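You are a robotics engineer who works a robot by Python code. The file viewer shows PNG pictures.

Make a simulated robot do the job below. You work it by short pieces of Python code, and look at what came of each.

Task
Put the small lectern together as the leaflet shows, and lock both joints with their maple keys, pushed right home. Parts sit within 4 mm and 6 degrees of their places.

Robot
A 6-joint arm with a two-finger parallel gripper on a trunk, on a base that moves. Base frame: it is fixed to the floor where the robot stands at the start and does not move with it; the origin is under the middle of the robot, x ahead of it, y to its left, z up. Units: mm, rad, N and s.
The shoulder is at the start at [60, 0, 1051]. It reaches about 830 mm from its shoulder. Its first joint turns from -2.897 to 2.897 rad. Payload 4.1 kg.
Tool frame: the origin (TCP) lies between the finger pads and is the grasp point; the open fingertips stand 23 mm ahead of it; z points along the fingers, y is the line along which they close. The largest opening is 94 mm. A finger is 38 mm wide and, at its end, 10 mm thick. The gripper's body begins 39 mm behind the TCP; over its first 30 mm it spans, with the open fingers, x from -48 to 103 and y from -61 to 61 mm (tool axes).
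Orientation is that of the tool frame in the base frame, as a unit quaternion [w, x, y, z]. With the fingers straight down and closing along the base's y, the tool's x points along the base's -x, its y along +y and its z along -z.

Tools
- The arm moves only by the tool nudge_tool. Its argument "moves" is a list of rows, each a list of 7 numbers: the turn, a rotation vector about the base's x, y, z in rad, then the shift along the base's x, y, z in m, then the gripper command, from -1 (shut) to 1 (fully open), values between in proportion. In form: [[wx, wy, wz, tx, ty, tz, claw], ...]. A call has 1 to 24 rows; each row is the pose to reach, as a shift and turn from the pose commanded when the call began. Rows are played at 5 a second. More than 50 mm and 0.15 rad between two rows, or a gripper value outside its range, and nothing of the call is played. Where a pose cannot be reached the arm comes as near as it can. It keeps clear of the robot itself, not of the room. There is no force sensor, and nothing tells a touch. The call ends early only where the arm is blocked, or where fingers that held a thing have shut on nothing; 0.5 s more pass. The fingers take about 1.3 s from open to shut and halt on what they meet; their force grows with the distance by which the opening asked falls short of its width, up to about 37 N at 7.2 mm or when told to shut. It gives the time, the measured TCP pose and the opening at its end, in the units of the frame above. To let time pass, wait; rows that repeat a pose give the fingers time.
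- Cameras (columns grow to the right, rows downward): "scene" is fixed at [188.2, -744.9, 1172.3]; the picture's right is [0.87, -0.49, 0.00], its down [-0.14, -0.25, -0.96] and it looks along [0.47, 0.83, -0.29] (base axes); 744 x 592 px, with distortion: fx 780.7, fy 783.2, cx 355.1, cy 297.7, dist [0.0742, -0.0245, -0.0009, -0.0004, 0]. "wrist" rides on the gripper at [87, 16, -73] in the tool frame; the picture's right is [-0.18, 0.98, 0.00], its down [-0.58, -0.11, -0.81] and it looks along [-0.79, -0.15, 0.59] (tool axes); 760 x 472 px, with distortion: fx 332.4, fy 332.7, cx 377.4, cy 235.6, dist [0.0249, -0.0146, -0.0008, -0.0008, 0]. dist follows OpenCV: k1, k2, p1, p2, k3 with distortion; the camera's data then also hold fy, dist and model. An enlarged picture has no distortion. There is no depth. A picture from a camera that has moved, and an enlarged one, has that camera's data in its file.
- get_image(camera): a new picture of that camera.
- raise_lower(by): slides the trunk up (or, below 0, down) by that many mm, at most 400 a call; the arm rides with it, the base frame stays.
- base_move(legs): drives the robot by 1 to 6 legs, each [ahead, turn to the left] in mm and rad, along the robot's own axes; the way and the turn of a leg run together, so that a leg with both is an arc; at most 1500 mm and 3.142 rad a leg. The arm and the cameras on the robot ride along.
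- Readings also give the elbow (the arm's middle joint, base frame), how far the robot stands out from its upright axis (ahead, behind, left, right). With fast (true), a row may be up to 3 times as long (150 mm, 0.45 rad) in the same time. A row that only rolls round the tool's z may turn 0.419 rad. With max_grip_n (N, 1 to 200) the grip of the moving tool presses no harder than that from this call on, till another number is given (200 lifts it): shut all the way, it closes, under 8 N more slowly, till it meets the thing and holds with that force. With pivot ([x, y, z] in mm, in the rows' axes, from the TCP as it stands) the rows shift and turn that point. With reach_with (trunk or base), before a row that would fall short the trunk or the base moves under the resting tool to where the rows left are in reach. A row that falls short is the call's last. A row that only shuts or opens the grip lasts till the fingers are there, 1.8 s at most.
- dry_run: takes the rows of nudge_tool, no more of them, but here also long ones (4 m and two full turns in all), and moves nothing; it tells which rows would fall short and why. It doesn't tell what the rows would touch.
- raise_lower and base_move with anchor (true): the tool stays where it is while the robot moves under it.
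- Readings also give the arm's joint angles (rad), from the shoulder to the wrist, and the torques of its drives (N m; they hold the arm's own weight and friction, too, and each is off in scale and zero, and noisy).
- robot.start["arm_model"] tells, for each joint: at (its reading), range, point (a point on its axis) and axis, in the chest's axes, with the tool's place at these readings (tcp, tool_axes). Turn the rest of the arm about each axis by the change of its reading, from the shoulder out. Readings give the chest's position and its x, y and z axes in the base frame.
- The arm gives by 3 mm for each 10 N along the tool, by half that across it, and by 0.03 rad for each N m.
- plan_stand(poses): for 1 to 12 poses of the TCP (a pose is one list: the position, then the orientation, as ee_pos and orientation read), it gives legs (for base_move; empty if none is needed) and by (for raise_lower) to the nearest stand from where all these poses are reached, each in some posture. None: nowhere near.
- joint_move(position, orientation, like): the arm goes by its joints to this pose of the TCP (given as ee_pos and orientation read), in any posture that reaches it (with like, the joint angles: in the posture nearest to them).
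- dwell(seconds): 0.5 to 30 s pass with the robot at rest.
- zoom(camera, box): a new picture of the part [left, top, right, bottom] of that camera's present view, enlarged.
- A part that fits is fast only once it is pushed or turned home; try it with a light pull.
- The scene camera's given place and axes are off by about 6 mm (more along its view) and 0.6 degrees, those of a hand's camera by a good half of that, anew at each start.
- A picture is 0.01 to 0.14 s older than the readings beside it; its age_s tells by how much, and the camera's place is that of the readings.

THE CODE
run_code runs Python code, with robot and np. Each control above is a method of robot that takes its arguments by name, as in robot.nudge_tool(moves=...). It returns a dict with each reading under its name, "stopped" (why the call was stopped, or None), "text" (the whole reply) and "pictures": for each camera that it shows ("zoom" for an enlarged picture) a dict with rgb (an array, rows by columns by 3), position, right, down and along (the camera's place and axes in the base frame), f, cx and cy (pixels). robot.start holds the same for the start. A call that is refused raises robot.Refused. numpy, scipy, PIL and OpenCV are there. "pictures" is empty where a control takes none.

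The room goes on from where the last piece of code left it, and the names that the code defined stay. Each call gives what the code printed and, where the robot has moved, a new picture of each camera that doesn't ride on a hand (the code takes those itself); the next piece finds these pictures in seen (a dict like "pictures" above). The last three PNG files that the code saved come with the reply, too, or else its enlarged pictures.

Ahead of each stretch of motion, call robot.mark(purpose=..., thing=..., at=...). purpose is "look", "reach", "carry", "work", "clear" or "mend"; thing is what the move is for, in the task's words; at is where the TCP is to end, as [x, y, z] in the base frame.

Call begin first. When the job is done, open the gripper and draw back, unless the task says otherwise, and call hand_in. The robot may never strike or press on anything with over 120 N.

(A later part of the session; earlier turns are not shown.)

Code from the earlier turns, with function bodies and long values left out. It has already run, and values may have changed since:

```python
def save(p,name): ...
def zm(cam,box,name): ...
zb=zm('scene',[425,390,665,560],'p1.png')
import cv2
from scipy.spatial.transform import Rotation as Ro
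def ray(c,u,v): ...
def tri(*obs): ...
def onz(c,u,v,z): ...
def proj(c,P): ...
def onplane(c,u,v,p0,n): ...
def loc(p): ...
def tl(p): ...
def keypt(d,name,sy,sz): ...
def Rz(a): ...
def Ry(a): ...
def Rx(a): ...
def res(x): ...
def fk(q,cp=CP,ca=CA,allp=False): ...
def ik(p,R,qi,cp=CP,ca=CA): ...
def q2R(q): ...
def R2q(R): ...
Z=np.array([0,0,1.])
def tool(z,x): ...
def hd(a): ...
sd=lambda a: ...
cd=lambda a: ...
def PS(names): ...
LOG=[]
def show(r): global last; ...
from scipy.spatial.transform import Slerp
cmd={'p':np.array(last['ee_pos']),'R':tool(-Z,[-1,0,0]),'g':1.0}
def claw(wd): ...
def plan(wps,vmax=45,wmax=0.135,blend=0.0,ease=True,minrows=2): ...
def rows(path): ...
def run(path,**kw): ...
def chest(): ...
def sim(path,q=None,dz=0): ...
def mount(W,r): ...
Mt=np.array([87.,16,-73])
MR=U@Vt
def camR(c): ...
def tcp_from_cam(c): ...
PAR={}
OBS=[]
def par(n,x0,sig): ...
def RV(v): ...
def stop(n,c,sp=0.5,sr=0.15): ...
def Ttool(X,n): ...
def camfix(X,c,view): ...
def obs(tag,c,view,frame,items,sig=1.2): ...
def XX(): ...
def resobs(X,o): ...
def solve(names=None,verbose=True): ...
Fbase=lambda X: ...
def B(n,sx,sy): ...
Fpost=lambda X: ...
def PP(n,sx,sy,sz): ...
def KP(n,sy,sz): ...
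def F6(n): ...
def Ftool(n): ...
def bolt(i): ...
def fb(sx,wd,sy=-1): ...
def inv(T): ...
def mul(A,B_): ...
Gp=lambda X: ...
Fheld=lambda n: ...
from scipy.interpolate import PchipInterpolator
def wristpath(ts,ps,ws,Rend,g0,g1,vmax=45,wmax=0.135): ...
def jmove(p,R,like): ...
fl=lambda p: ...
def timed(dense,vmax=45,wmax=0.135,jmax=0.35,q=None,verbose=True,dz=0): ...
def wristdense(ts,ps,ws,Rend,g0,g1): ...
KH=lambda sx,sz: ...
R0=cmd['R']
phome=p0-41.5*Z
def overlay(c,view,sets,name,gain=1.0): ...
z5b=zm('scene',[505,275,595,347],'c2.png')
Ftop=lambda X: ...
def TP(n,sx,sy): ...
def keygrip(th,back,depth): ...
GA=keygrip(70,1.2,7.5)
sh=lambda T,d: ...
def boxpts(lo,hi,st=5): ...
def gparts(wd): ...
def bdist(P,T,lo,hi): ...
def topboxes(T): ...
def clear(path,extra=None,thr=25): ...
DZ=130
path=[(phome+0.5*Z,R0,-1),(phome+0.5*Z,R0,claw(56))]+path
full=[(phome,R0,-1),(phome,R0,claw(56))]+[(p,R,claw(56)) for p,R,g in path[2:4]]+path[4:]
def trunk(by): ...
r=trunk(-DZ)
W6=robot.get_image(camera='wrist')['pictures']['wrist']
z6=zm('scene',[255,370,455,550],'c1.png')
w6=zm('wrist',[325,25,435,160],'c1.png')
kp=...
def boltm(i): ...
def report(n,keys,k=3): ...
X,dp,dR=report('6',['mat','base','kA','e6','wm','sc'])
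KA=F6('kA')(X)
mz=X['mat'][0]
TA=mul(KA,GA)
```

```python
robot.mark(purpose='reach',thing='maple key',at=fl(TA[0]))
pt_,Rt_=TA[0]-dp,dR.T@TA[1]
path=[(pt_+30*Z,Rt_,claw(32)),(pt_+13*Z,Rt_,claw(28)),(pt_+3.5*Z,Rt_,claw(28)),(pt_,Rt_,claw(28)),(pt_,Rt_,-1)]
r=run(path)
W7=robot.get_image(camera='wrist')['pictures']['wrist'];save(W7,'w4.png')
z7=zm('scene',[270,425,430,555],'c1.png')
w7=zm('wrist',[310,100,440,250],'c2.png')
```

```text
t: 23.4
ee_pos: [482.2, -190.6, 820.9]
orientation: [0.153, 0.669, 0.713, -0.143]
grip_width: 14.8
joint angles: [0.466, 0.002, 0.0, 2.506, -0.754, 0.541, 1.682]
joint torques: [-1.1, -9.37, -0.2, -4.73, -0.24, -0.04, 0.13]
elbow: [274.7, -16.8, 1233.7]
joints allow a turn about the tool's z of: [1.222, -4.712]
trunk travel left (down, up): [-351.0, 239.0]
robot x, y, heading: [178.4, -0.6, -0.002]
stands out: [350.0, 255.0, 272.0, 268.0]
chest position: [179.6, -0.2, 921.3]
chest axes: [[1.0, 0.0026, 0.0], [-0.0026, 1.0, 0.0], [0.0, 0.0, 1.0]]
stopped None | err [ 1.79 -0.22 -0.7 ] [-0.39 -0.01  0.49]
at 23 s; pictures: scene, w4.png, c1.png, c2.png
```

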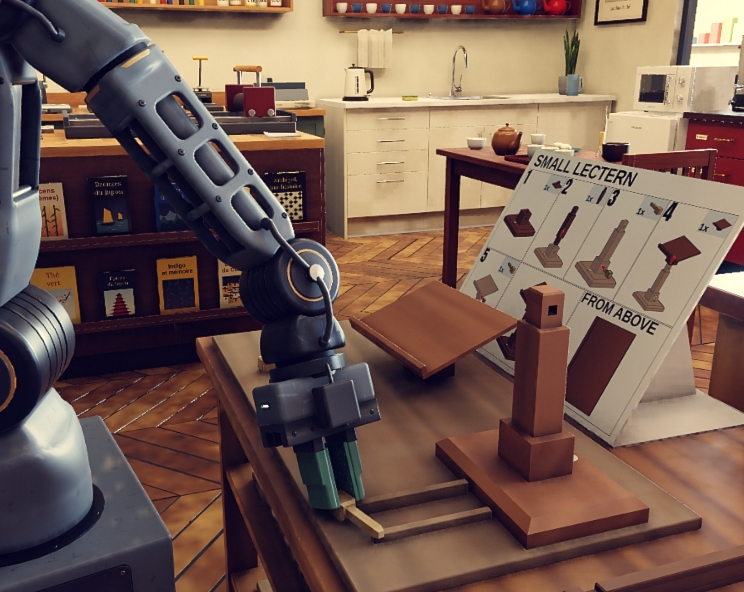

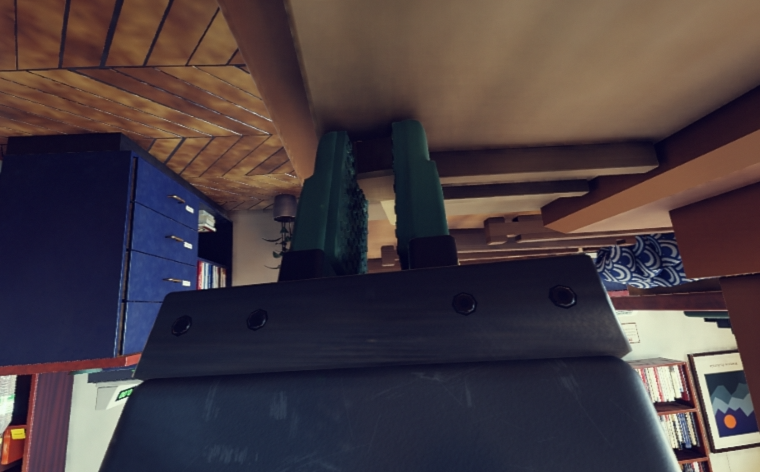

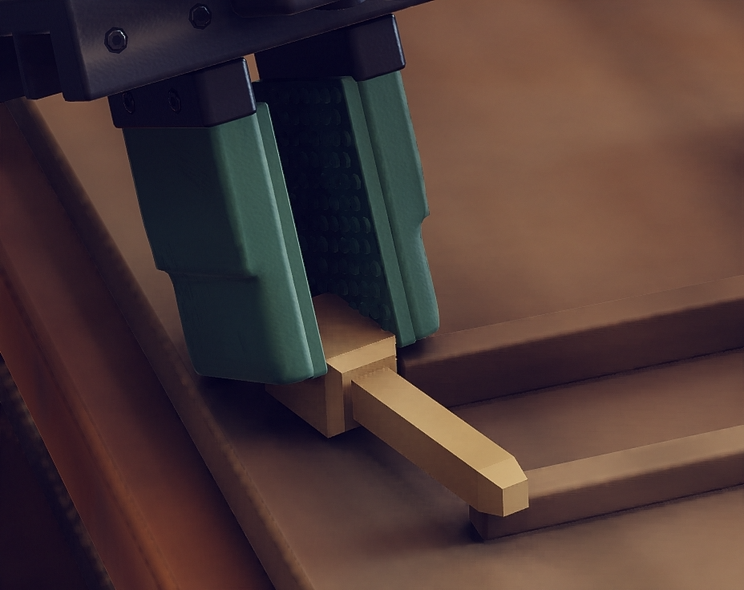

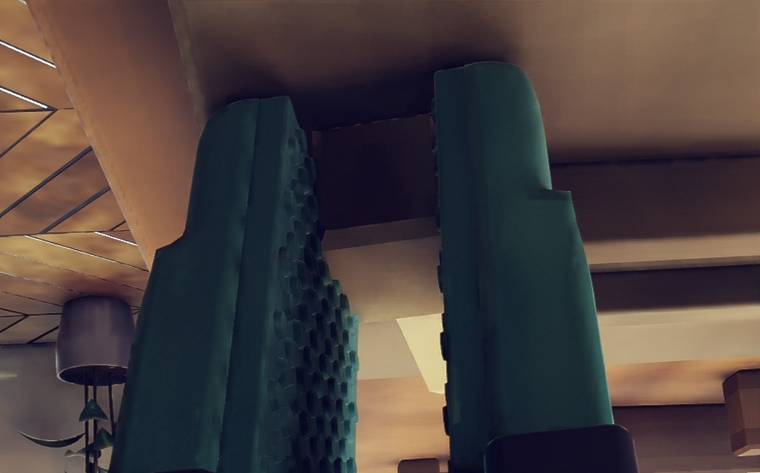

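```python
stop('7',W7,.7,.15)
GA0=inv(GA);par('ag',np.zeros(6),[2,.15,2,.3,2,.3])
GAk=lambda X:mul(GA0,(X['ag'][:3],RV(X['ag'][3:])))
FA=lambda n:(lambda X:mul(Ttool(X,n),GAk(X)))
obs('z7',z7,'S',Ftool('7'),[(boltm(3),116,40),(boltm(2),201,16),(fb(1,14.8),130,104),(fb(-1,14.8),175,101)],1.2)
obs('z7k',z7,'S',FA('7'),[(KP('hf',1,1),395,335),(KP('hff',-1,1),343,372),(KP('hff',1,1),396,354),(KP('hf',-1,-1),329,437),(KP('s1',1,1),515,455),(KP('s1',-1,1),476,470),(KP('t',-1,1),503,489),(KP('t',1,1),527,478),(KP('t',1,-1),528,507),(KP('t',-1,-1),504,517)],1.2)
obs('w7k',w7,'7',FA('7'),[(KP('hrr',-1,-1),322,129)],2)
solve(verbose=False);X,dp,dR=report('7',['mat','base','ag','e7'])
overlay(w7,'7',[(FA('7')(X),[KP('hrr',-1,1),KP('hrr',-1,-1),KP('hr',-1,1),KP('hf',-1,1),KP('s1',-1,1),KP('t',-1,1),KP('s0',-1,1)],'red')],'c1.png',1.3)
bp,bR=Fbase(X);Xb=bR[:,0];Yb=bR[:,1];SC=bp+X['bd'][0]*Z
Khome=(SC-16*Z+X['bd'][2]*Yb,np.stack([-Yb,Xb,Z],1));TAh=mul(Khome,inv(GAk(X)));print(TAh)
def spline(wps,n=50):
    ps=np.array([cmd['p']]+[w[0] for w in wps]);Rs=[cmd['R']]+[w[1] for w in wps];gs=[cmd['g']]+[w[2] for w in wps]
    L=np.r_[0,np.cumsum([max(np.linalg.norm(ps[i+1]-ps[i])/45,Ro.from_matrix(Rs[i+1]@Rs[i].T).magnitude()/.135)**.7 for i in range(len(wps))])]
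    P=PchipInterpolator(L,ps);rv=PchipInterpolator(L,[Ro.from_matrix(R@Rs[len(Rs)//2].T).as_rotvec() for R in Rs])
    out=[(P(t),Ro.from_rotvec(rv(t)).as_matrix()@Rs[len(Rs)//2],float(np.interp(t,L,gs))) for t in np.linspace(0,L[-1],n+1)[1:]];out[-1]=wps[-1];return out
def SL(a,b,t): return Slerp([0,1],Ro.from_matrix([a,b]))(t).as_matrix()
def gparts(wd):
    h=wd/2;f=np.vstack([boxpts([-19,h,2],[19,h+10,23],3),boxpts([-19,h,-28],[19,h+14,2],3),boxpts([-20,h,-50],[20,h+16,-28])])
    cam=boxpts([-18,-16,-26],[18,16,3])@MR.T+Mt
    return {'fing':np.vstack([f,f*[1,-1,1]]),'body':boxpts([-27,-48,-92],[27,48,-39]),'bump':boxpts([-48,-18,-88],[-27,18,-44]),'cam':cam,'wrist':boxpts([-42,-42,-215],[42,42,-92],10)}
def keypts(Gk): return np.vstack([boxpts([-28,-8,-8],[0,8,8],4),boxpts([0,-4,-4],[48,4,4],4)])@Gk[1].T+Gk[0]
Rin=dR.T@TAh[1];pin=TAh[0]-dp;ppre=pin+58*Yb
path=timed(spline([(cmd['p']+[2,4,32],cmd['R'],-1),(ppre-70*Xb+18*Z,SL(cmd['R'],Rin,.8),-1),(ppre,Rin,-1)]))
clear(path,{'w':15,'key':keypts(GAk(X))});clear([(TAh[0],TAh[1],-1)],{'w':15})
print(robot.dry_run(moves=rows(path))['text'])
```

```text
{'mat': array([791.7]), 'base': array([ 662.28, -250.8 ,   -9.35]), 'ag': array([-0.32,  0.07,  1.21,  0.05, -0.03,  0.04]), 'e7': array([ 0.1 , -0.25, -0.23, -0.08, -0.06,  0.02])}
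{'z7': 0.8, 'z7k': 0.6, 'w7k': 0.8}
true - cmd [ 1.61  0.44 -1.33] [-0.36 -0.14  0.37]
[[326.1, 229.8], [320.9, 129.5], [318.1, 251.0], [357.8, 321.8], [428.9, 388.9], [440.2, 390.8], [388.2, 300.3]]
(array([ 670.93, -198.1 ,  856.73]), array([[ 0.15,  0.99, -0.06],
       [ 0.93, -0.16, -0.34],
       [-0.34, -0.  , -0.94]]))
[ 481. -189.  844.] [ 0.02 -0.4  -0.92] [ 0.46 -0.06  0.    2.48 -0.63  0.61  1.56]
[ 509. -169.  865.] [ 0.01 -0.39 -0.92] [ 0.36 -0.06  0.    2.39 -0.55  0.74  1.59]
[ 548. -149.  872.] [-0.02 -0.37 -0.93] [ 0.27  0.03  0.    2.26 -0.49  0.83  1.69]
[ 590. -133.  875.] [-0.04 -0.35 -0.93] [ 0.2   0.14  0.    2.11 -0.45  0.91  1.75]
[ 634. -131.  874.] [-0.05 -0.34 -0.94] [ 0.18  0.27  0.    1.94 -0.41  0.97  1.78]
[ 665. -136.  864.] [-0.06 -0.33 -0.94] [ 0.18  0.38  0.    1.81 -0.4   0.99  1.78]
[ 679. -141.  858.] [-0.06 -0.33 -0.94] [ 0.19  0.43  0.    1.76 -0.39  0.99  1.78]
0 [(13.4, 'key', 'bar1'), (22.6, 'fing', 'bar1'), (22.6, 'key', 'mat'), (23.3, 'fing', 'mat')]
4 [(23.1, 'key', 'sock')]
5 [(12.2, 'key', 'sock'), (21.7, 'key', 'post'), (22.1, 'key', 'foot2')]
6 [(9.4, 'key', 'sock'), (15.6, 'key', 'foot2'), (21.6, 'key', 'post'), (22.3, 'cam', 'plate')]
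0 [(0.9, 'fing', 'sock'), (5.3, 'bump', 'post'), (12.6, 'fing', 'post'), (14.8, 'fing', 'foot2')]
every row is in reach
at 23 s; pictures: scene, c1.png
```

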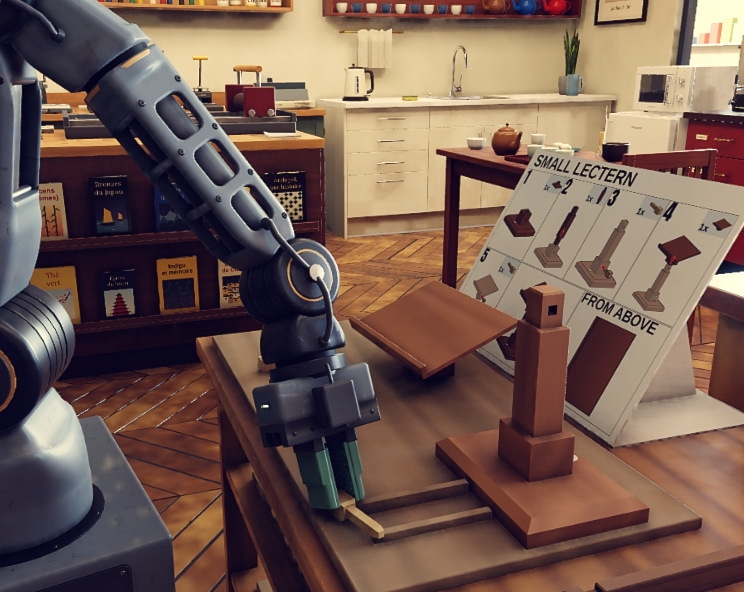

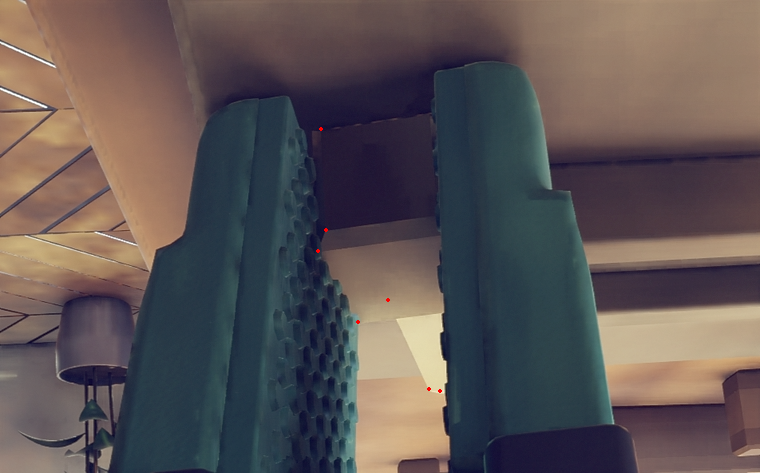

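```python
robot.mark(purpose='carry',thing='maple key',at=fl(TAh[0]+58*Yb))
r=run(path)
W8=robot.get_image(camera='wrist')['pictures']['wrist']
z8=zm('scene',[425,345,585,490],'c1.png')
w8=zm('wrist',[280,110,480,270],'c2.png')
w8b=zm('wrist',[345,175,425,245],'c3.png')
stop('8',W8,.7,.15);X=XX()
overlay(w8,'8',[(Fbase(X),[B('t',-1,1),B('t',1,1),B('sb',-1,1),B('sb',1,1)],'red')],'c2.png',1.5)
overlay(w8b,'8',[(Fbase(X),[KH(-1,1),KH(-1,-1),KH(1,1)],'red'),(FA('8')(X),[KP('s1',-1,1),KP('t',-1,1)],'cyan')],'c3.png',1.5)
overlay(z8,'S',[(Ttool(X,'8'),[boltm(3),boltm(2),fb(1,14.8),fb(-1,14.8)],'red'),(FA('8')(X),[KP('hf',1,1),KP('hff',-1,1),KP('hf',-1,-1),KP('s0',-1,1),KP('s0',1,1)],'cyan')],'c1.png',1.5)
```

```text
t: 25.3
ee_pos: [680.5, -139.8, 859.8]
orientation: [0.109, 0.752, 0.636, -0.134]
grip_width: 14.8
joint angles: [0.18, 0.422, 0.0, 1.763, -0.417, 1.0, 1.796]
joint torques: [-0.9, -19.11, 0.14, -6.16, -0.44, -0.04, 0.14]
elbow: [400.1, -27.9, 1191.7]
joints allow a turn about the tool's z of: [1.222, -4.712]
trunk travel left (down, up): [-351.0, 239.0]
robot x, y, heading: [178.3, -0.6, -0.002]
stands out: [556.0, 255.0, 272.0, 268.0]
chest position: [179.5, -0.1, 921.3]
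chest axes: [[1.0, 0.0026, 0.0001], [-0.0026, 1.0, -0.0001], [-0.0001, 0.0001, 1.0]]
stopped None | err [1.75 1.51 1.73] [-0.23  0.16  0.15]
[[343.4, 414.5], [565.8, 392.1], [334.6, 245.7], [545.3, 218.6]]
[[451.8, 364.8], [444.8, 275.6], [553.0, 353.7]]
[[417.0, 327.4], [441.1, 331.6]]
[[140.9, -49.3], [205.8, -57.1], [144.7, 7.5], [179.2, 6.5]]
[[327.2, 203.3], [283.6, 223.2], [267.6, 270.6], [290.0, 229.2], [318.9, 224.7]]
at 25 s; pictures: scene, c2.png, c3.png, c1.png
```

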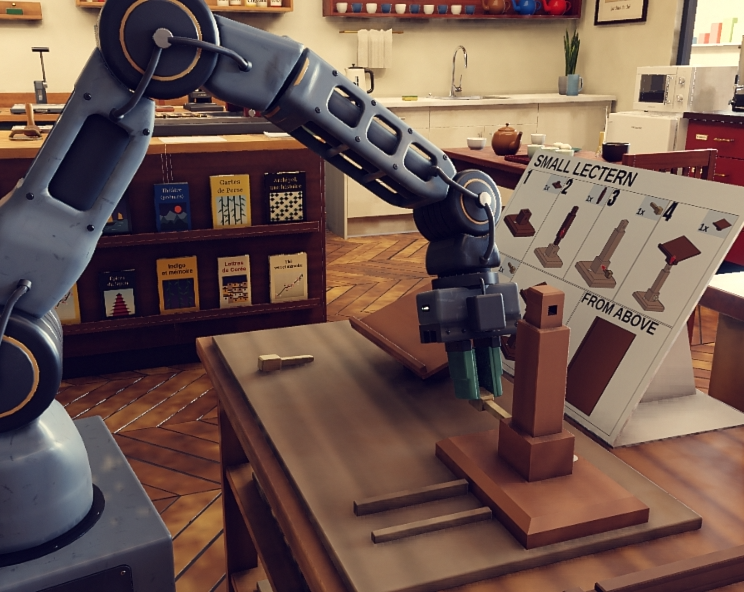

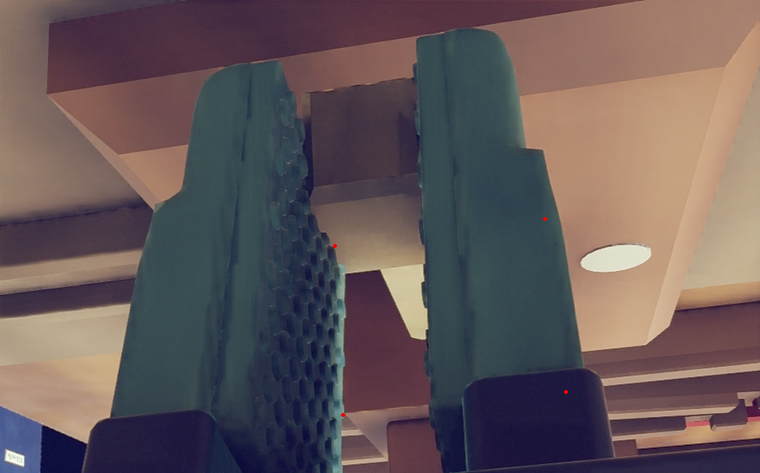

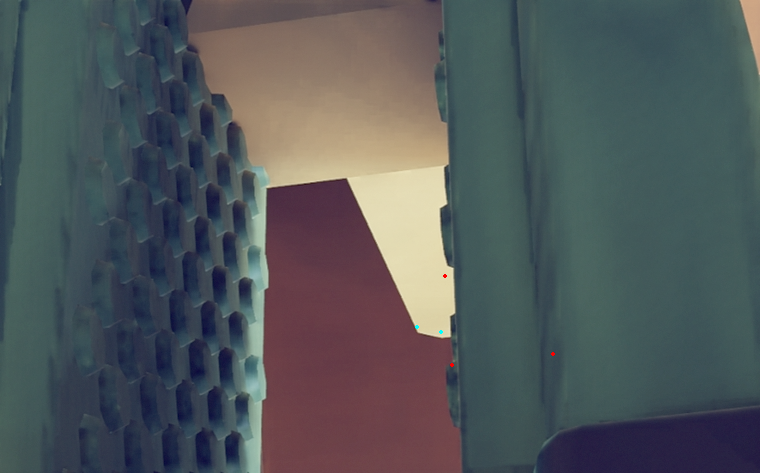

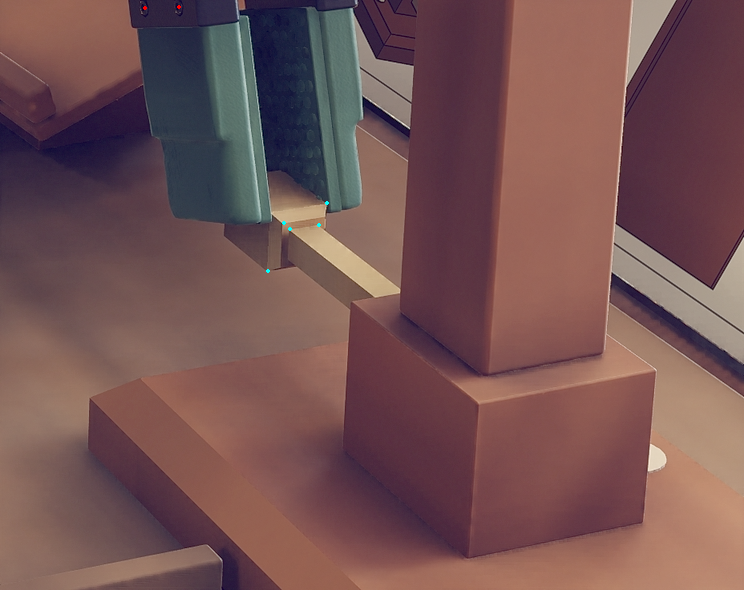

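```python
z8b=zm('scene',[450,370,530,434],'c1.png')
z8c=zm('scene',[405,280,525,376],'c2.png')
obs('w8',w8,'8',Fbase,[(B('bb',-1,1),49,24),(B('bt',-1,1),47,94),(B('bi',-1,1),119,154),(B('bi',1,1),725,67),(B('bi',1,-1),645,345),(B('bt',1,-1),670,325)],1.5)
obs('w8b',w8b,'8',FA('8'),[(KP('s1',-1,1),417,332),(KP('t',-1,1),442,338)],1.5)
solve(verbose=False);X,dp,dR=report('8',['mat','base','ag','e8'])
overlay(z8b,'S',[(FA('8')(X),[KP('hf',1,1),KP('hff',-1,1),KP('hf',-1,-1),KP('hr',-1,-1),KP('s0',-1,1),KP('s0',1,1)],'cyan'),(Fbase(X),[B('t',-1,1)],'red')],'c1.png',1.3)
overlay(z8c,'S',[(Ttool(X,'8'),[boltm(3),boltm(2),fb(1,14.8),fb(-1,14.8)],'red')],'c2.png',1.6)
def keyerr(K,Kh):
    T=mul(inv(Kh),K);print('head',T[0],'tip',T[0]+47.8*T[1][:,0],'rot',np.degrees(Ro.from_matrix(T[1]).as_rotvec()))
bp,bR=Fbase(X);Xb=bR[:,0];Yb=bR[:,1];SC=bp+X['bd'][0]*Z
Khome=(SC-16*Z+X['bd'][2]*Yb,np.stack([-Yb,Xb,Z],1));keyerr(FA('8')(X),Khome)
```

```text
{'mat': array([791.58]), 'base': array([ 662.39, -250.78,   -9.34]), 'ag': array([-0.07,  0.05,  1.31,  0.06, -0.29,  0.02]), 'e8': array([-0.36, -0.06,  0.23,  0.02,  0.11, -0.01])}
{'w7k': 1.3, 'w8': 0.5, 'w8b': 0.7}
true - cmd [0.63 1.89 1.24] [-0.14  0.16  0.08]
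[[404.6, 227.5], [306.0, 272.1], [269.8, 379.8], [173.2, 299.8], [320.6, 286.0], [385.8, 276.0]]
[[461.6, 450.8]]
[[266.6, 322.5], [364.3, 311.0], [272.1, 408.3], [324.1, 406.8]]
head [-59.05  -1.57   2.68] tip [-11.25  -1.84   2.76] rot [-0.32 -0.1  -0.32]
at 25 s; pictures: c1.png, c2.png
```

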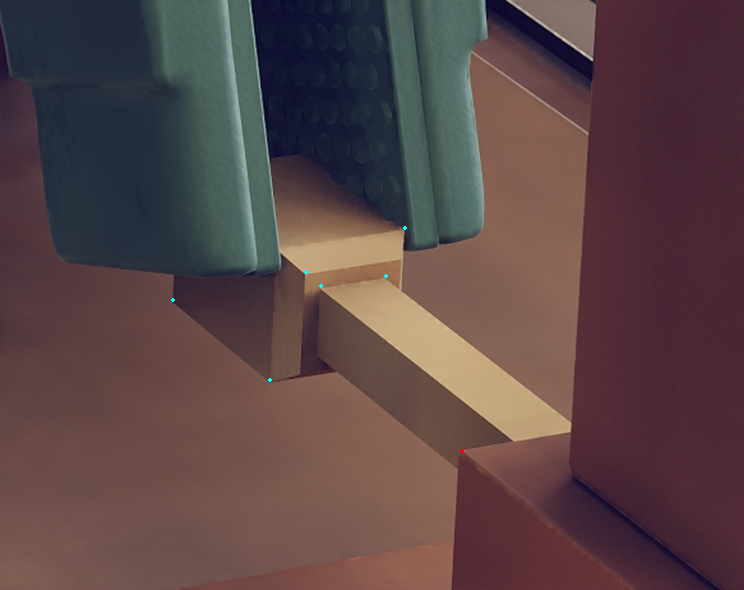

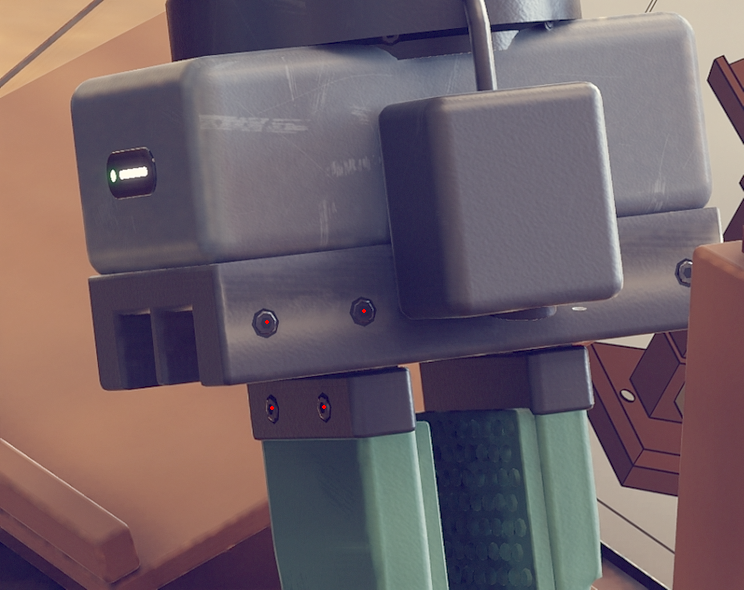

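```python
obs('z8b',z8b,'S',FA('8'),[(KP('hf',1,1),404.5,227.5),(KP('hff',-1,1),305.5,272),(KP('hf',-1,-1),270,381),(KP('hr',-1,-1),173,300)],1.5)
obs('z8c',z8c,'S',Ftool('8'),[(boltm(3),265,323),(boltm(2),362.5,311.5),(fb(1,14.8),271,409),(fb(-1,14.8),323,407)],1.5)
TAh=mul(Khome,inv(GAk(X)));Rin=dR.T@TAh[1];pin=TAh[0]-dp
robot.mark(purpose='work',thing='maple key',at=fl(TAh[0]))
r=run([(pin+54*Yb,Rin,-1),(pin+49.5*Yb,Rin,-1)])
W9=robot.get_image(camera='wrist')['pictures']['wrist'];stop('9',W9,.7,.15);X=XX()
z9=zm('scene',[450,370,530,434],'c1.png')
w9=zm('wrist',[270,95,490,265],'c2.png')
kq=[KP('hf',1,1),KP('hff',-1,1),KP('hf',-1,-1),KP('hr',-1,-1),KP('s0',-1,1),KP('s0',1,1)]
bq=[B('bb',-1,1),B('bt',-1,1),B('bi',-1,1),B('bi',1,1),B('bi',1,-1),B('bt',1,-1)]
overlay(z9,'S',[(FA('9')(X),kq,'cyan')],'c1.png',1.3)
overlay(w9,'9',[(Fbase(X),bq,'red')],'c2.png',1.5)
```

```text
t: 26.0
ee_pos: [679.3, -149.2, 856.3]
orientation: [0.112, 0.75, 0.639, -0.129]
grip_width: 14.8
joint angles: [0.206, 0.428, 0.0, 1.766, -0.419, 0.969, 1.772]
joint torques: [-0.93, -18.91, 0.16, -6.51, -0.41, 0.06, 0.13]
elbow: [400.0, -31.8, 1190.1]
joints allow a turn about the tool's z of: [1.222, -4.712]
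trunk travel left (down, up): [-351.0, 239.0]
robot x, y, heading: [178.4, -0.6, -0.002]
stands out: [555.0, 255.0, 272.0, 268.0]
chest position: [179.7, -0.2, 921.3]
chest axes: [[1.0, 0.0026, 0.0], [-0.0026, 1.0, 0.0], [0.0, 0.0, 1.0]]
stopped None | err [0.82 1.78 0.87] [-0.15 -0.09  0.34]
[[470.3, 307.6], [372.3, 355.3], [336.2, 462.8], [235.5, 379.2], [387.0, 368.7], [452.2, 357.3]]
[[19.7, 61.3], [16.3, 131.0], [91.0, 192.6], [701.4, 99.0], [621.2, 376.4], [643.9, 357.0]]
at 26 s; pictures: scene, c1.png, c2.png
```

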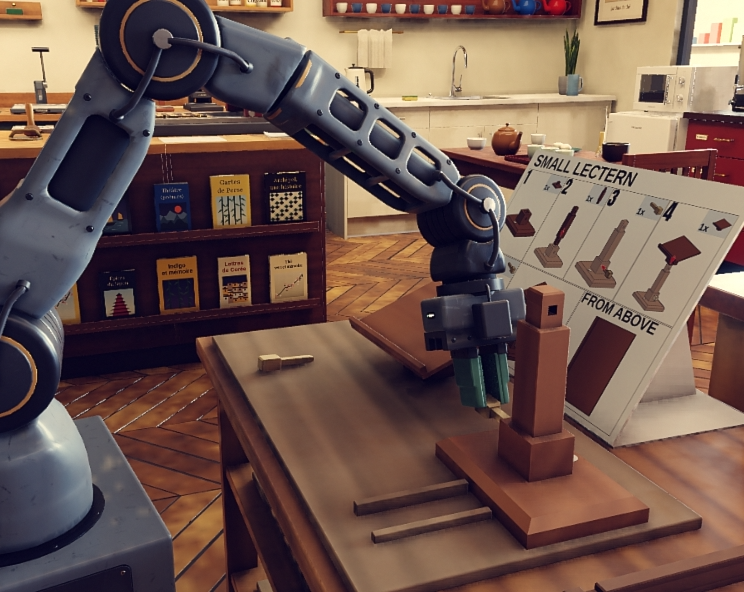

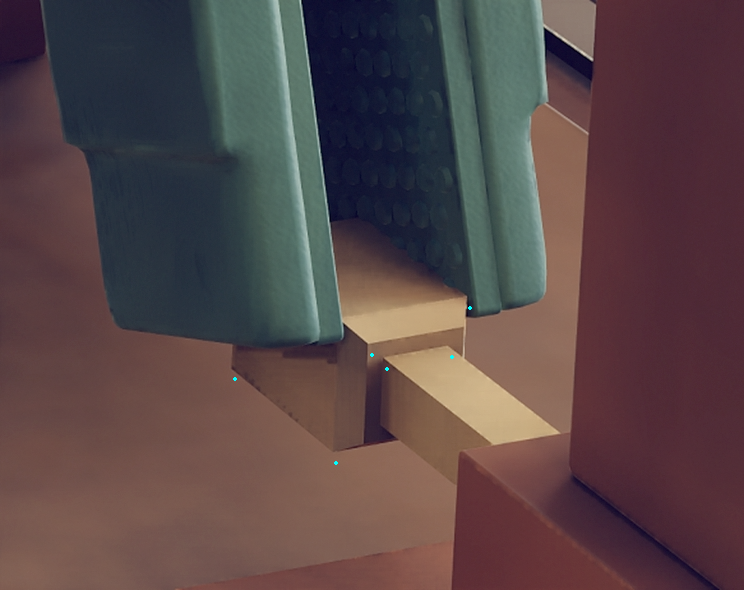

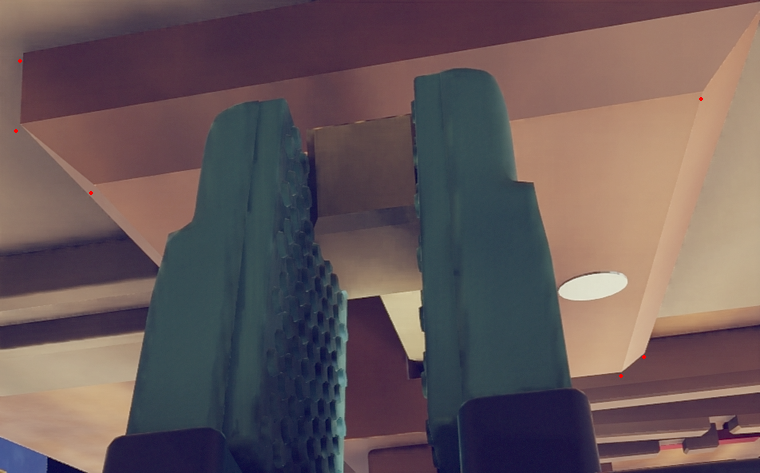

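```python
w9b=zm('wrist',[360,190,420,245],'c3.png')
obs('z9',z9,'S',FA('9'),[(KP('hf',1,1),466,295),(KP('hff',-1,1),368,343),(KP('hf',-1,-1),333,451),(KP('hr',-1,-1),232,369)],1.5)
obs('w9',w9,'9',Fbase,[(B('bb',-1,1),24,53),(B('bt',-1,1),21,123),(B('bi',-1,1),94,185),(B('bi',1,1),702,91),(B('bi',1,-1),622,372),(B('bt',1,-1),645,352)],1.5)
solve(verbose=False);X,dp,dR=report('9',['mat','base','ag','e9'])
bp,bR=Fbase(X);Xb=bR[:,0];Yb=bR[:,1];SC=bp+X['bd'][0]*Z
Khome=(SC-16*Z+X['bd'][2]*Yb,np.stack([-Yb,Xb,Z],1));keyerr(FA('9')(X),Khome)
overlay(w9b,'9',[(Fbase(X),[KH(-1,1),KH(-1,-1),KH(1,1)],'red'),(FA('9')(X),[KP('s1',-1,1),KP('t',-1,1)],'cyan')],'c3.png',1.5)
```

```text
{'mat': array([791.42]), 'base': array([ 662.46, -250.82,   -9.34]), 'ag': array([-0.07,  0.05,  1.33,  0.14, -0.34,  0.02]), 'e9': array([-0.36,  0.22,  1.27, -0.04,  0.04, -0.01])}
{'z8c': 0.3, 'z9': 0.5, 'w9': 0.5}
true - cmd [ 0.87  0.81 -0.4 ] [-0.01 -0.24  0.28]
head [-48.57   0.59  -1.6 ] tip [-0.77  0.75 -1.73] rot [0.45 0.15 0.19]
[[383.5, 354.6], [373.7, 234.6], [519.5, 338.9]]
[[384.9, 294.1], [415.5, 300.0]]
at 26 s; pictures: c3.png
```

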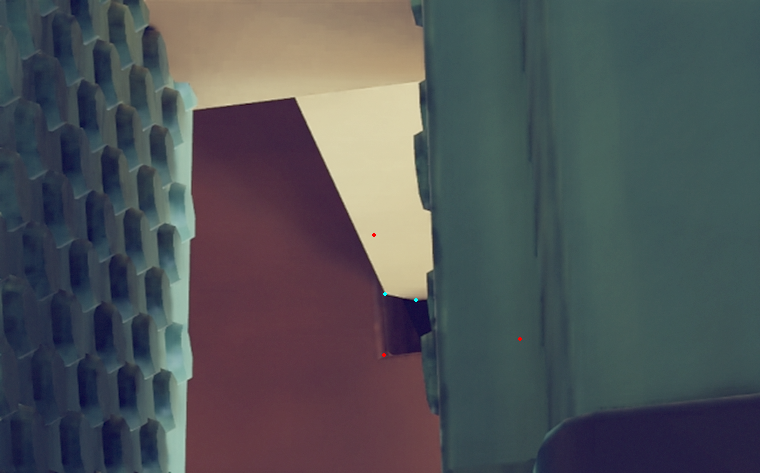

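```python
TAh=mul(Khome,inv(GAk(X)));Rin=SL(cmd['R'],dR.T@TAh[1],.7);pin=TAh[0]-dp
robot.mark(purpose='work',thing='maple key',at=fl(TAh[0]))
r=run([(pin+d*Yb,Rin,-1) for d in (48.6,47,44,40,35,30,25,19,13,9)])
```

```text
t: 28.4
ee_pos: [673.7, -190.1, 856.9]
orientation: [0.11, 0.752, 0.637, -0.132]
grip_width: 14.8
joint angles: [0.291, 0.44, 0.0, 1.745, -0.424, 0.958, 1.693]
joint torques: [-1.27, -19.36, 0.26, -5.8, -0.44, -0.02, 0.12]
elbow: [398.4, -46.6, 1188.1]
joints allow a turn about the tool's z of: [1.222, -4.712]
trunk travel left (down, up): [-351.0, 239.0]
robot x, y, heading: [178.4, -0.6, -0.002]
stands out: [549.0, 255.0, 272.0, 268.0]
chest position: [179.6, -0.2, 921.3]
chest axes: [[1.0, 0.0026, 0.0], [-0.0026, 1.0, 0.0], [0.0, 0.0, 1.0]]
stopped None | err [ 1.96 -0.19 -0.06] [-0.14 -0.06  0.09]
at 28 s; pictures: scene
```

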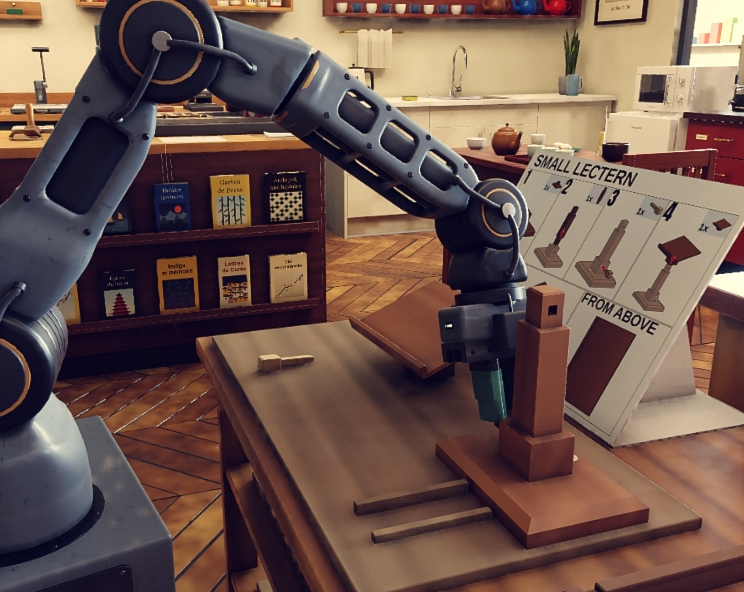

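```python
W10=robot.get_image(camera='wrist')['pictures']['wrist'];stop('10',W10,.7,.15);X=XX()
print(tcp_from_cam(W10)[0]-cmd['p'])
z10=zm('scene',[470,350,620,490],'c1.png')
w10=zm('wrist',[240,60,520,280],'c2.png')
sq=[B('t',-1,1),B('t',-1,-1),B('t',1,-1),B('sb',-1,-1),B('sb',1,-1),B('sb',-1,1)]
overlay(z10,'S',[(Fbase(X),sq,'cyan')],'c1.png',1.3)
overlay(w10,'10',[(Fbase(X),bq,'red'),(FA('10')(X),[KP('hrr',-1,1),KP('hrr',-1,-1),KP('hf',-1,1)],'cyan')],'c2.png',1.5)
keyerr(FA('10')(X),Khome)
```

```text
[ 1.7  -0.28 -0.76]
[[183.1, 291.6], [314.3, 396.6], [498.8, 362.3], [303.1, 558.3], [485.0, 521.1], [174.5, 444.3]]
[[-23.3, -37.5], [-31.0, 28.8], [49.2, 96.9], [671.1, -16.5], [577.3, 323.8], [597.4, 308.0]]
[[332.5, 242.2], [329.2, 173.9], [354.0, 305.5]]
head [-8.    0.97 -0.3 ] tip [39.8   0.89 -0.19] rot [ 0.07 -0.14 -0.1 ]
at 28 s; pictures: c1.png, c2.png
```

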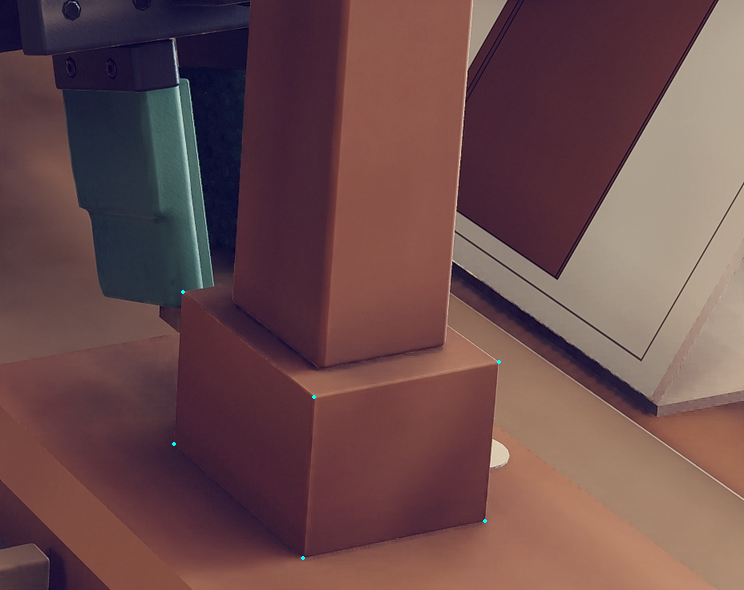

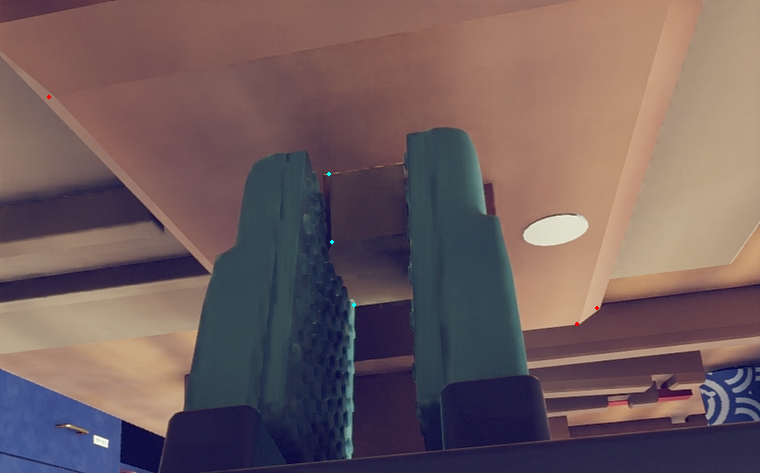

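```python
robot.mark(purpose='work',thing='maple key',at=fl(TAh[0]))
r=run([(pin+d*Yb,Rin,-1) for d in (6,3.5,1.5,0,-1)])
```

```text
t: 29.9
ee_pos: [671.2, -198.8, 857.3]
orientation: [0.11, 0.752, 0.637, -0.131]
grip_width: 14.8
joint angles: [0.311, 0.443, 0.0, 1.737, -0.421, 0.956, 1.672]
joint torques: [0.37, -19.69, -0.05, -6.73, -0.84, -0.16, 0.16]
elbow: [399.1, -50.9, 1185.6]
joints allow a turn about the tool's z of: [1.222, -4.538]
trunk travel left (down, up): [-351.0, 239.0]
robot x, y, heading: [178.3, -0.6, -0.001]
stands out: [548.0, 255.0, 272.0, 268.0]
chest position: [179.7, 0.0, 921.3]
chest axes: [[1.0, 0.0028, 0.0], [-0.0028, 1.0, -0.0003], [0.0, 0.0003, 1.0]]
stopped None | err [1.08 0.98 0.34] [-0.07 -0.15  0.1 ]
at 30 s; pictures: scene
```

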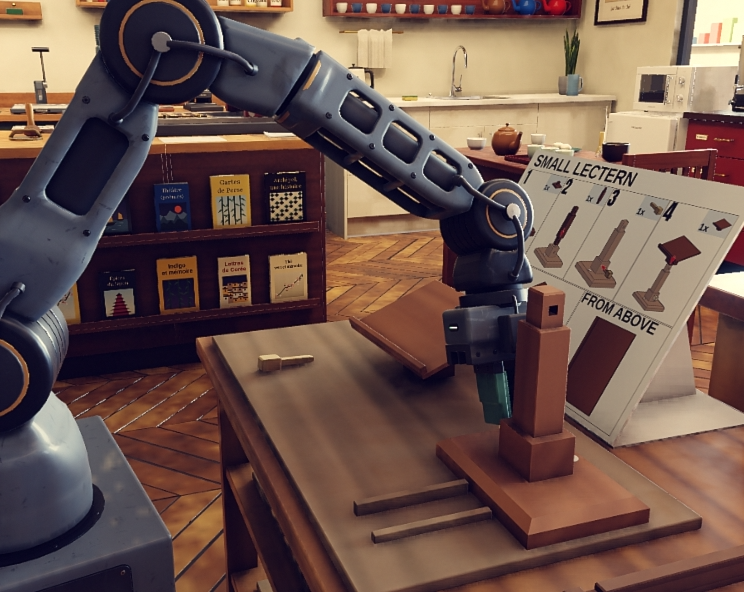

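```python
def wrench(r,r0):
    q=np.array(r['joint angles']);cp,ca=chest();p,R=fk(q,cp,ca);J=[]
    idx=[0,1,3,4,5,6]
    for i in idx:
        q2=q.copy();q2[i]+=1e-4;J.append((fk(q2,cp,ca)[0]-p)/1e-4/1000)
    dt=(np.array(r['joint torques'])-np.array(r0['joint torques']))[idx];wt=np.array([1/.4,1/.5,1/.4,1/.1,1/.1,1/.05])
    return np.linalg.lstsq(np.array(J)*wt[:,None],dt*wt,rcond=None)[0]
print('force',bR.T@wrench(LOG[-1],LOG[-2]))
W11=robot.get_image(camera='wrist')['pictures']['wrist'];stop('11',W11,.7,.15);X=XX()
print(tcp_from_cam(W11)[0]-cmd['p'])
z11=zm('scene',[470,350,620,490],'c1.png')
w11=zm('wrist',[240,60,520,280],'c2.png')
overlay(z11,'S',[(Fbase(X),sq,'cyan'),(Ttool(X,'11'),[boltm(3),boltm(2),fb(1,14.8),fb(-1,14.8)],'red')],'c1.png',1.3)
overlay(w11,'11',[(Fbase(X),bq+[B('sb',1,1),B('t',-1,1)],'red'),(FA('11')(X),[KP('hrr',-1,1),KP('hrr',-1,-1),KP('hf',-1,1)],'cyan')],'c2.png',1.5)
keyerr(FA('11')(X),Khome)
```

```text
force [ 1.14 -3.17  0.63]
[ 1.55  1.66 -0.88]
[[183.1, 291.6], [314.3, 396.6], [498.8, 362.3], [303.1, 558.3], [485.0, 521.1], [174.5, 444.3]]
[[91.0, 23.5], [161.9, 13.9], [88.6, 80.7], [130.0, 82.3]]
[[-54.9, -78.0], [-64.5, -8.9], [22.2, 65.3], [687.2, -62.1], [581.9, 317.1], [602.5, 301.2], [490.8, 163.3], [287.0, 358.6]]
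[[332.5, 242.2], [329.2, 173.9], [354.0, 305.5]]
head [ 0.03  0.45 -0.5 ] tip [47.83  0.29 -0.53] rot [ 0.02  0.04 -0.19]
at 30 s; pictures: c1.png, c2.png
```

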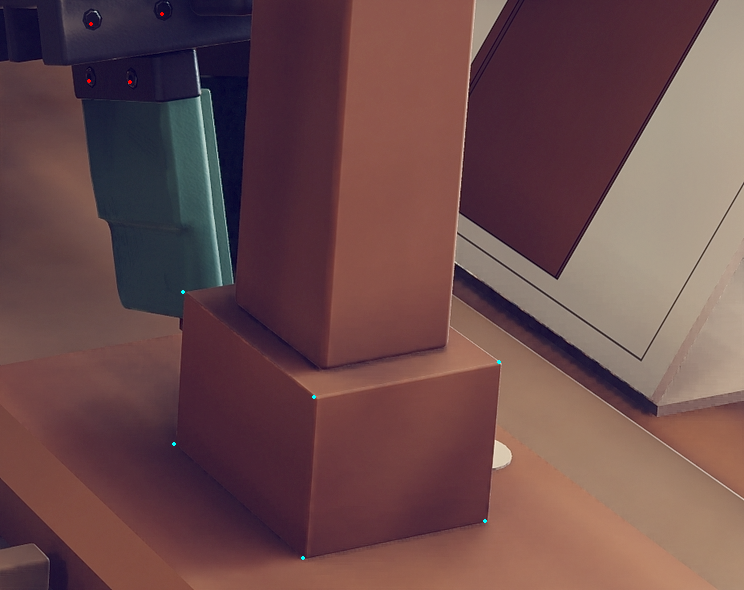

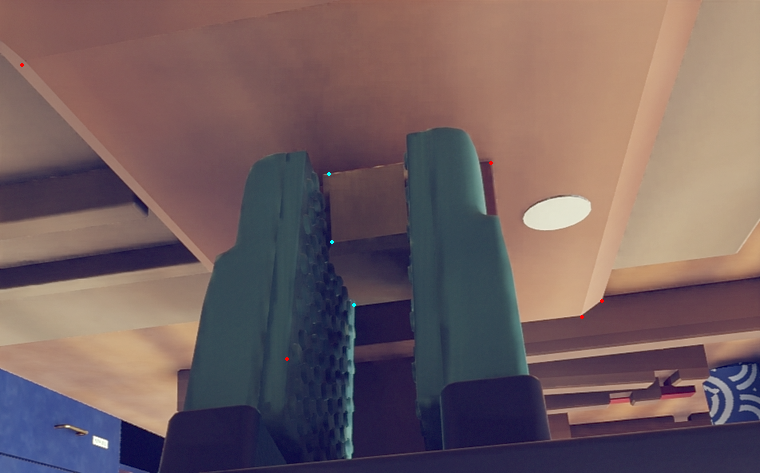

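```python
def shift(a,b,box,init=(0,0)):
    l,t,r_,b_=box;g=lambda c:cv2.GaussianBlur(cv2.cvtColor(c['rgb'],cv2.COLOR_RGB2GRAY).astype(np.float32),(0,0),1)
    M=np.array([[1,0,l+init[0]],[0,1,t+init[1]]],np.float32)
    cc,M=cv2.findTransformECC(g(a)[t:b_,l:r_],g(b),M,cv2.MOTION_TRANSLATION,(3,100,1e-5),None,1);return M[:,2]-[l,t],round(cc,3)
print('dot',shift(z10,z11,(480,430,525,480)),'sock',shift(z10,z11,(470,345,520,390)),'post',shift(z10,z11,(430,315,460,360)),'leaf',shift(z10,z11,(600,330,700,420)))
zb2=zm('scene',[425,390,665,560],'c1.png')
for n,bx in (('--',(290,460,350,540)),('+-',(660,370,720,450)),('-+',(20,180,70,250))): print(n,shift(zb,zb2,bx))
z11b=zm('scene',[505,275,595,347],'c2.png');print('top hole',shift(z5b,z11b,(330,225,460,355),(8,3)))
w11b=zm('wrist',[345,175,425,255],'c3.png')
overlay(w11b,'11',[(FA('11')(X),[KP('hf',-1,1)],'cyan')],'c3.png',2)
```

```text
dot (array([2.43, 0.72]), 0.999) sock (array([2.5 , 0.74]), 0.998) post (array([2.34, 0.79]), 0.998) leaf (array([-0.  , -0.01]), 1.0)
-- (array([1.91, 0.54]), 0.998)
+- (array([2.  , 0.79]), 0.999)
-+ (array([1.62, 0.66]), 0.991)
top hole (array([6.66, 0.92]), 0.999)
[[279.9, 163.4]]
at 30 s; pictures: c1.png, c2.png, c3.png
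```

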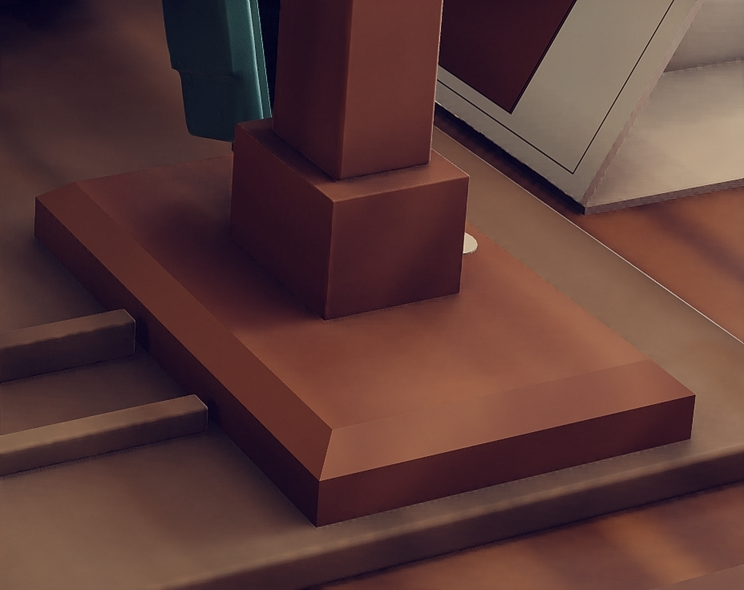

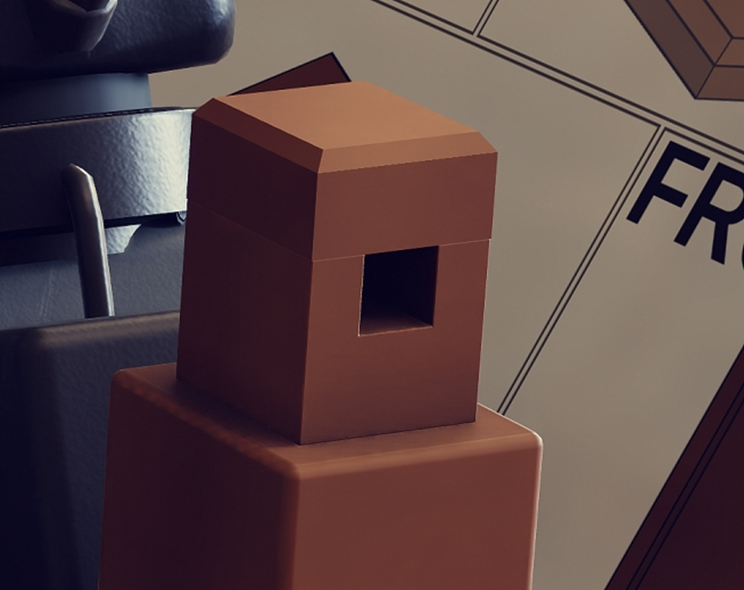

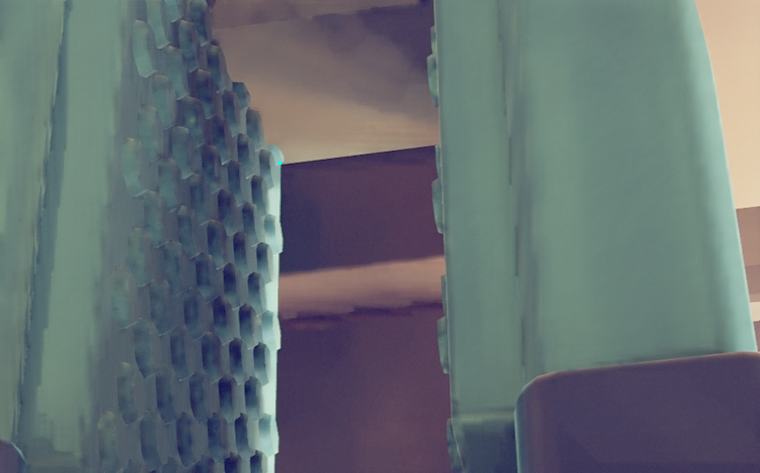

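```python
par('base2',X['base'],3);Fb=lambda n:(lambda X:(np.r_[X[n][:2],X['mat']],Rz(X[n][2])))
def shifted(c,view,T,f,d): uv=proj(camfix(X,c,view),T[0]+T[1]@np.array(f(X) if callable(f) else f))[0]+d;return (f,uv[0],uv[1])
Tb=Fbase(X)
obs('z11s',z11,'S',Fb('base2'),[shifted(z11,'S',Tb,B('t',1,-1),[2.5,.74]),shifted(z11,'S',Tb,(42,0,22),[2.43,.72])],.4)
obs('zb2',zb2,'S',Fb('base2'),[shifted(zb2,'S',Tb,B('bt',-1,-1),[1.91,.54]),shifted(zb2,'S',Tb,B('bt',1,-1),[2,.79]),shifted(zb2,'S',Tb,B('bt',-1,1),[1.62,.66])],.4)
z11c=zm('scene',[435,290,545,378],'c1.png')
w11c=zm('wrist',[190,50,570,270],'c2.png')
overlay(z11c,'S',[(Ttool(X,'11'),[boltm(3),boltm(2),fb(1,14.8),fb(-1,14.8)],'red')],'c1.png',1.6)
overlay(w11c,'11',[(Fbase(X),bq+[B('sb',1,1)],'red')],'c2.png',1.5)
print(tcp_from_cam(w11c)[0],tcp_from_cam(W11)[0])
```

```text
[[290.7, 437.5], [403.1, 422.2], [287.0, 528.2], [352.5, 530.7]]
[[-25.2, -36.3], [-34.2, 28.0], [46.6, 97.1], [665.7, -21.5], [567.7, 331.6], [586.9, 316.8], [482.9, 188.3]]
[ 671.67 -198.12  856.08] [ 671.67 -198.12  856.08]
at 30 s; pictures: c1.png, c2.png
```

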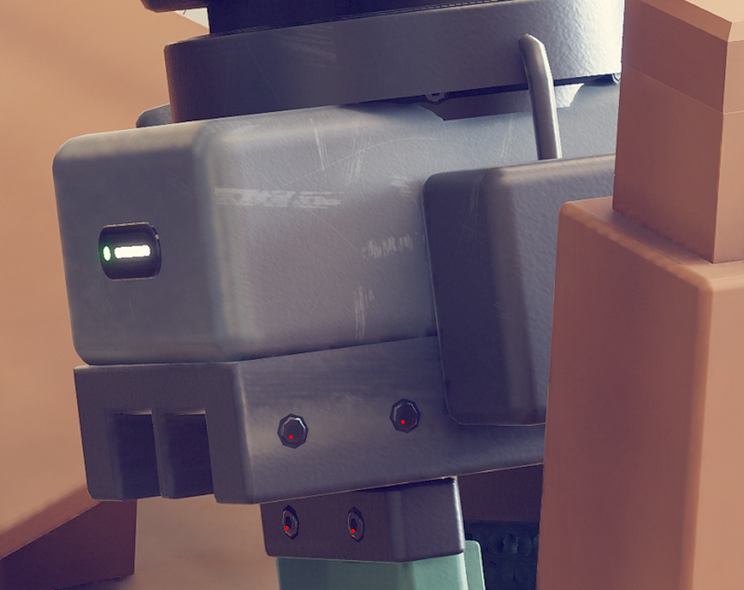

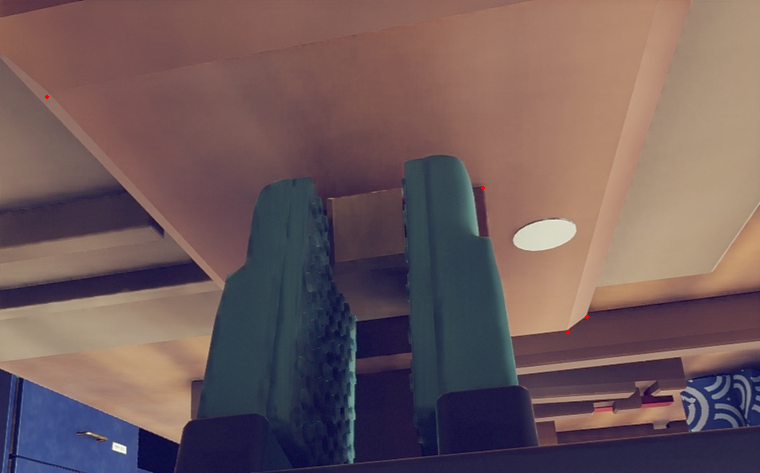

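```python
obs('z11c',z11c,'S',Ftool('11'),[(boltm(3),292.5,431),(boltm(2),405,415),(fb(1,14.8),290,522),(fb(-1,14.8),355,524)],1)
obs('w11c',w11c,'11',Fb('base2'),[(B('bi',-1,1),52,94),(B('bi',1,-1),568,330),(B('bt',1,-1),587,315),(B('sb',1,1),484,186)],1.5)
solve(verbose=False);X,dp,dR=report('11',['mat','base','base2','ag','e11'],4)
def setbase(n):
    global bp,bR,Xb,Yb,SC,Khome
    X=XX();bp,bR=Fb(n)(X);Xb=bR[:,0];Yb=bR[:,1];SC=bp+X['bd'][0]*Z
    Khome=(SC-16*Z+X['bd'][2]*Yb,np.stack([-Yb,Xb,Z],1))
setbase('base2');keyerr(FA('11')(X),Khome);print(PAR['ag']['sd'],PAR['e11']['sd'])
overlay(w11b,'11',[(FA('11')(X),[KP('hf',-1,1)],'cyan'),(Fb('base2')(X),[(-10,X['bd'][2],X['bd'][0]),(-4,X['bd'][2],X['bd'][0]),(-10,17.85,X['bd'][0])],'red')],'c3.png',2)
```

```text
{'mat': array([791.33]), 'base': array([ 662.44, -250.81,   -9.33]), 'base2': array([ 662.7 , -251.32,   -9.37]), 'ag': array([-0.08,  0.06,  1.34,  0.13, -0.32,  0.01]), 'e11': array([ 0.15, -0.01,  0.83,  0.03,  0.08, -0.03])}
{'z11s': 0.1, 'zb2': 0.1, 'z11c': 0.4, 'w11c': 0.5}
true - cmd [ 1.7   1.65 -0.05] [ 0.04 -0.05 -0.01]
head [-0.45  0.23  0.42] tip [47.35  0.05  0.35] rot [-0.07  0.08 -0.21]
[0.24 0.11 0.41 0.24 0.15 0.13] [0.31 0.32 0.27 0.11 0.12 0.11]
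[[280.2, 163.6]]
[[265.8, 279.5], [345.4, 270.4], [289.9, 314.6]]
at 30 s; pictures: c3.png
```

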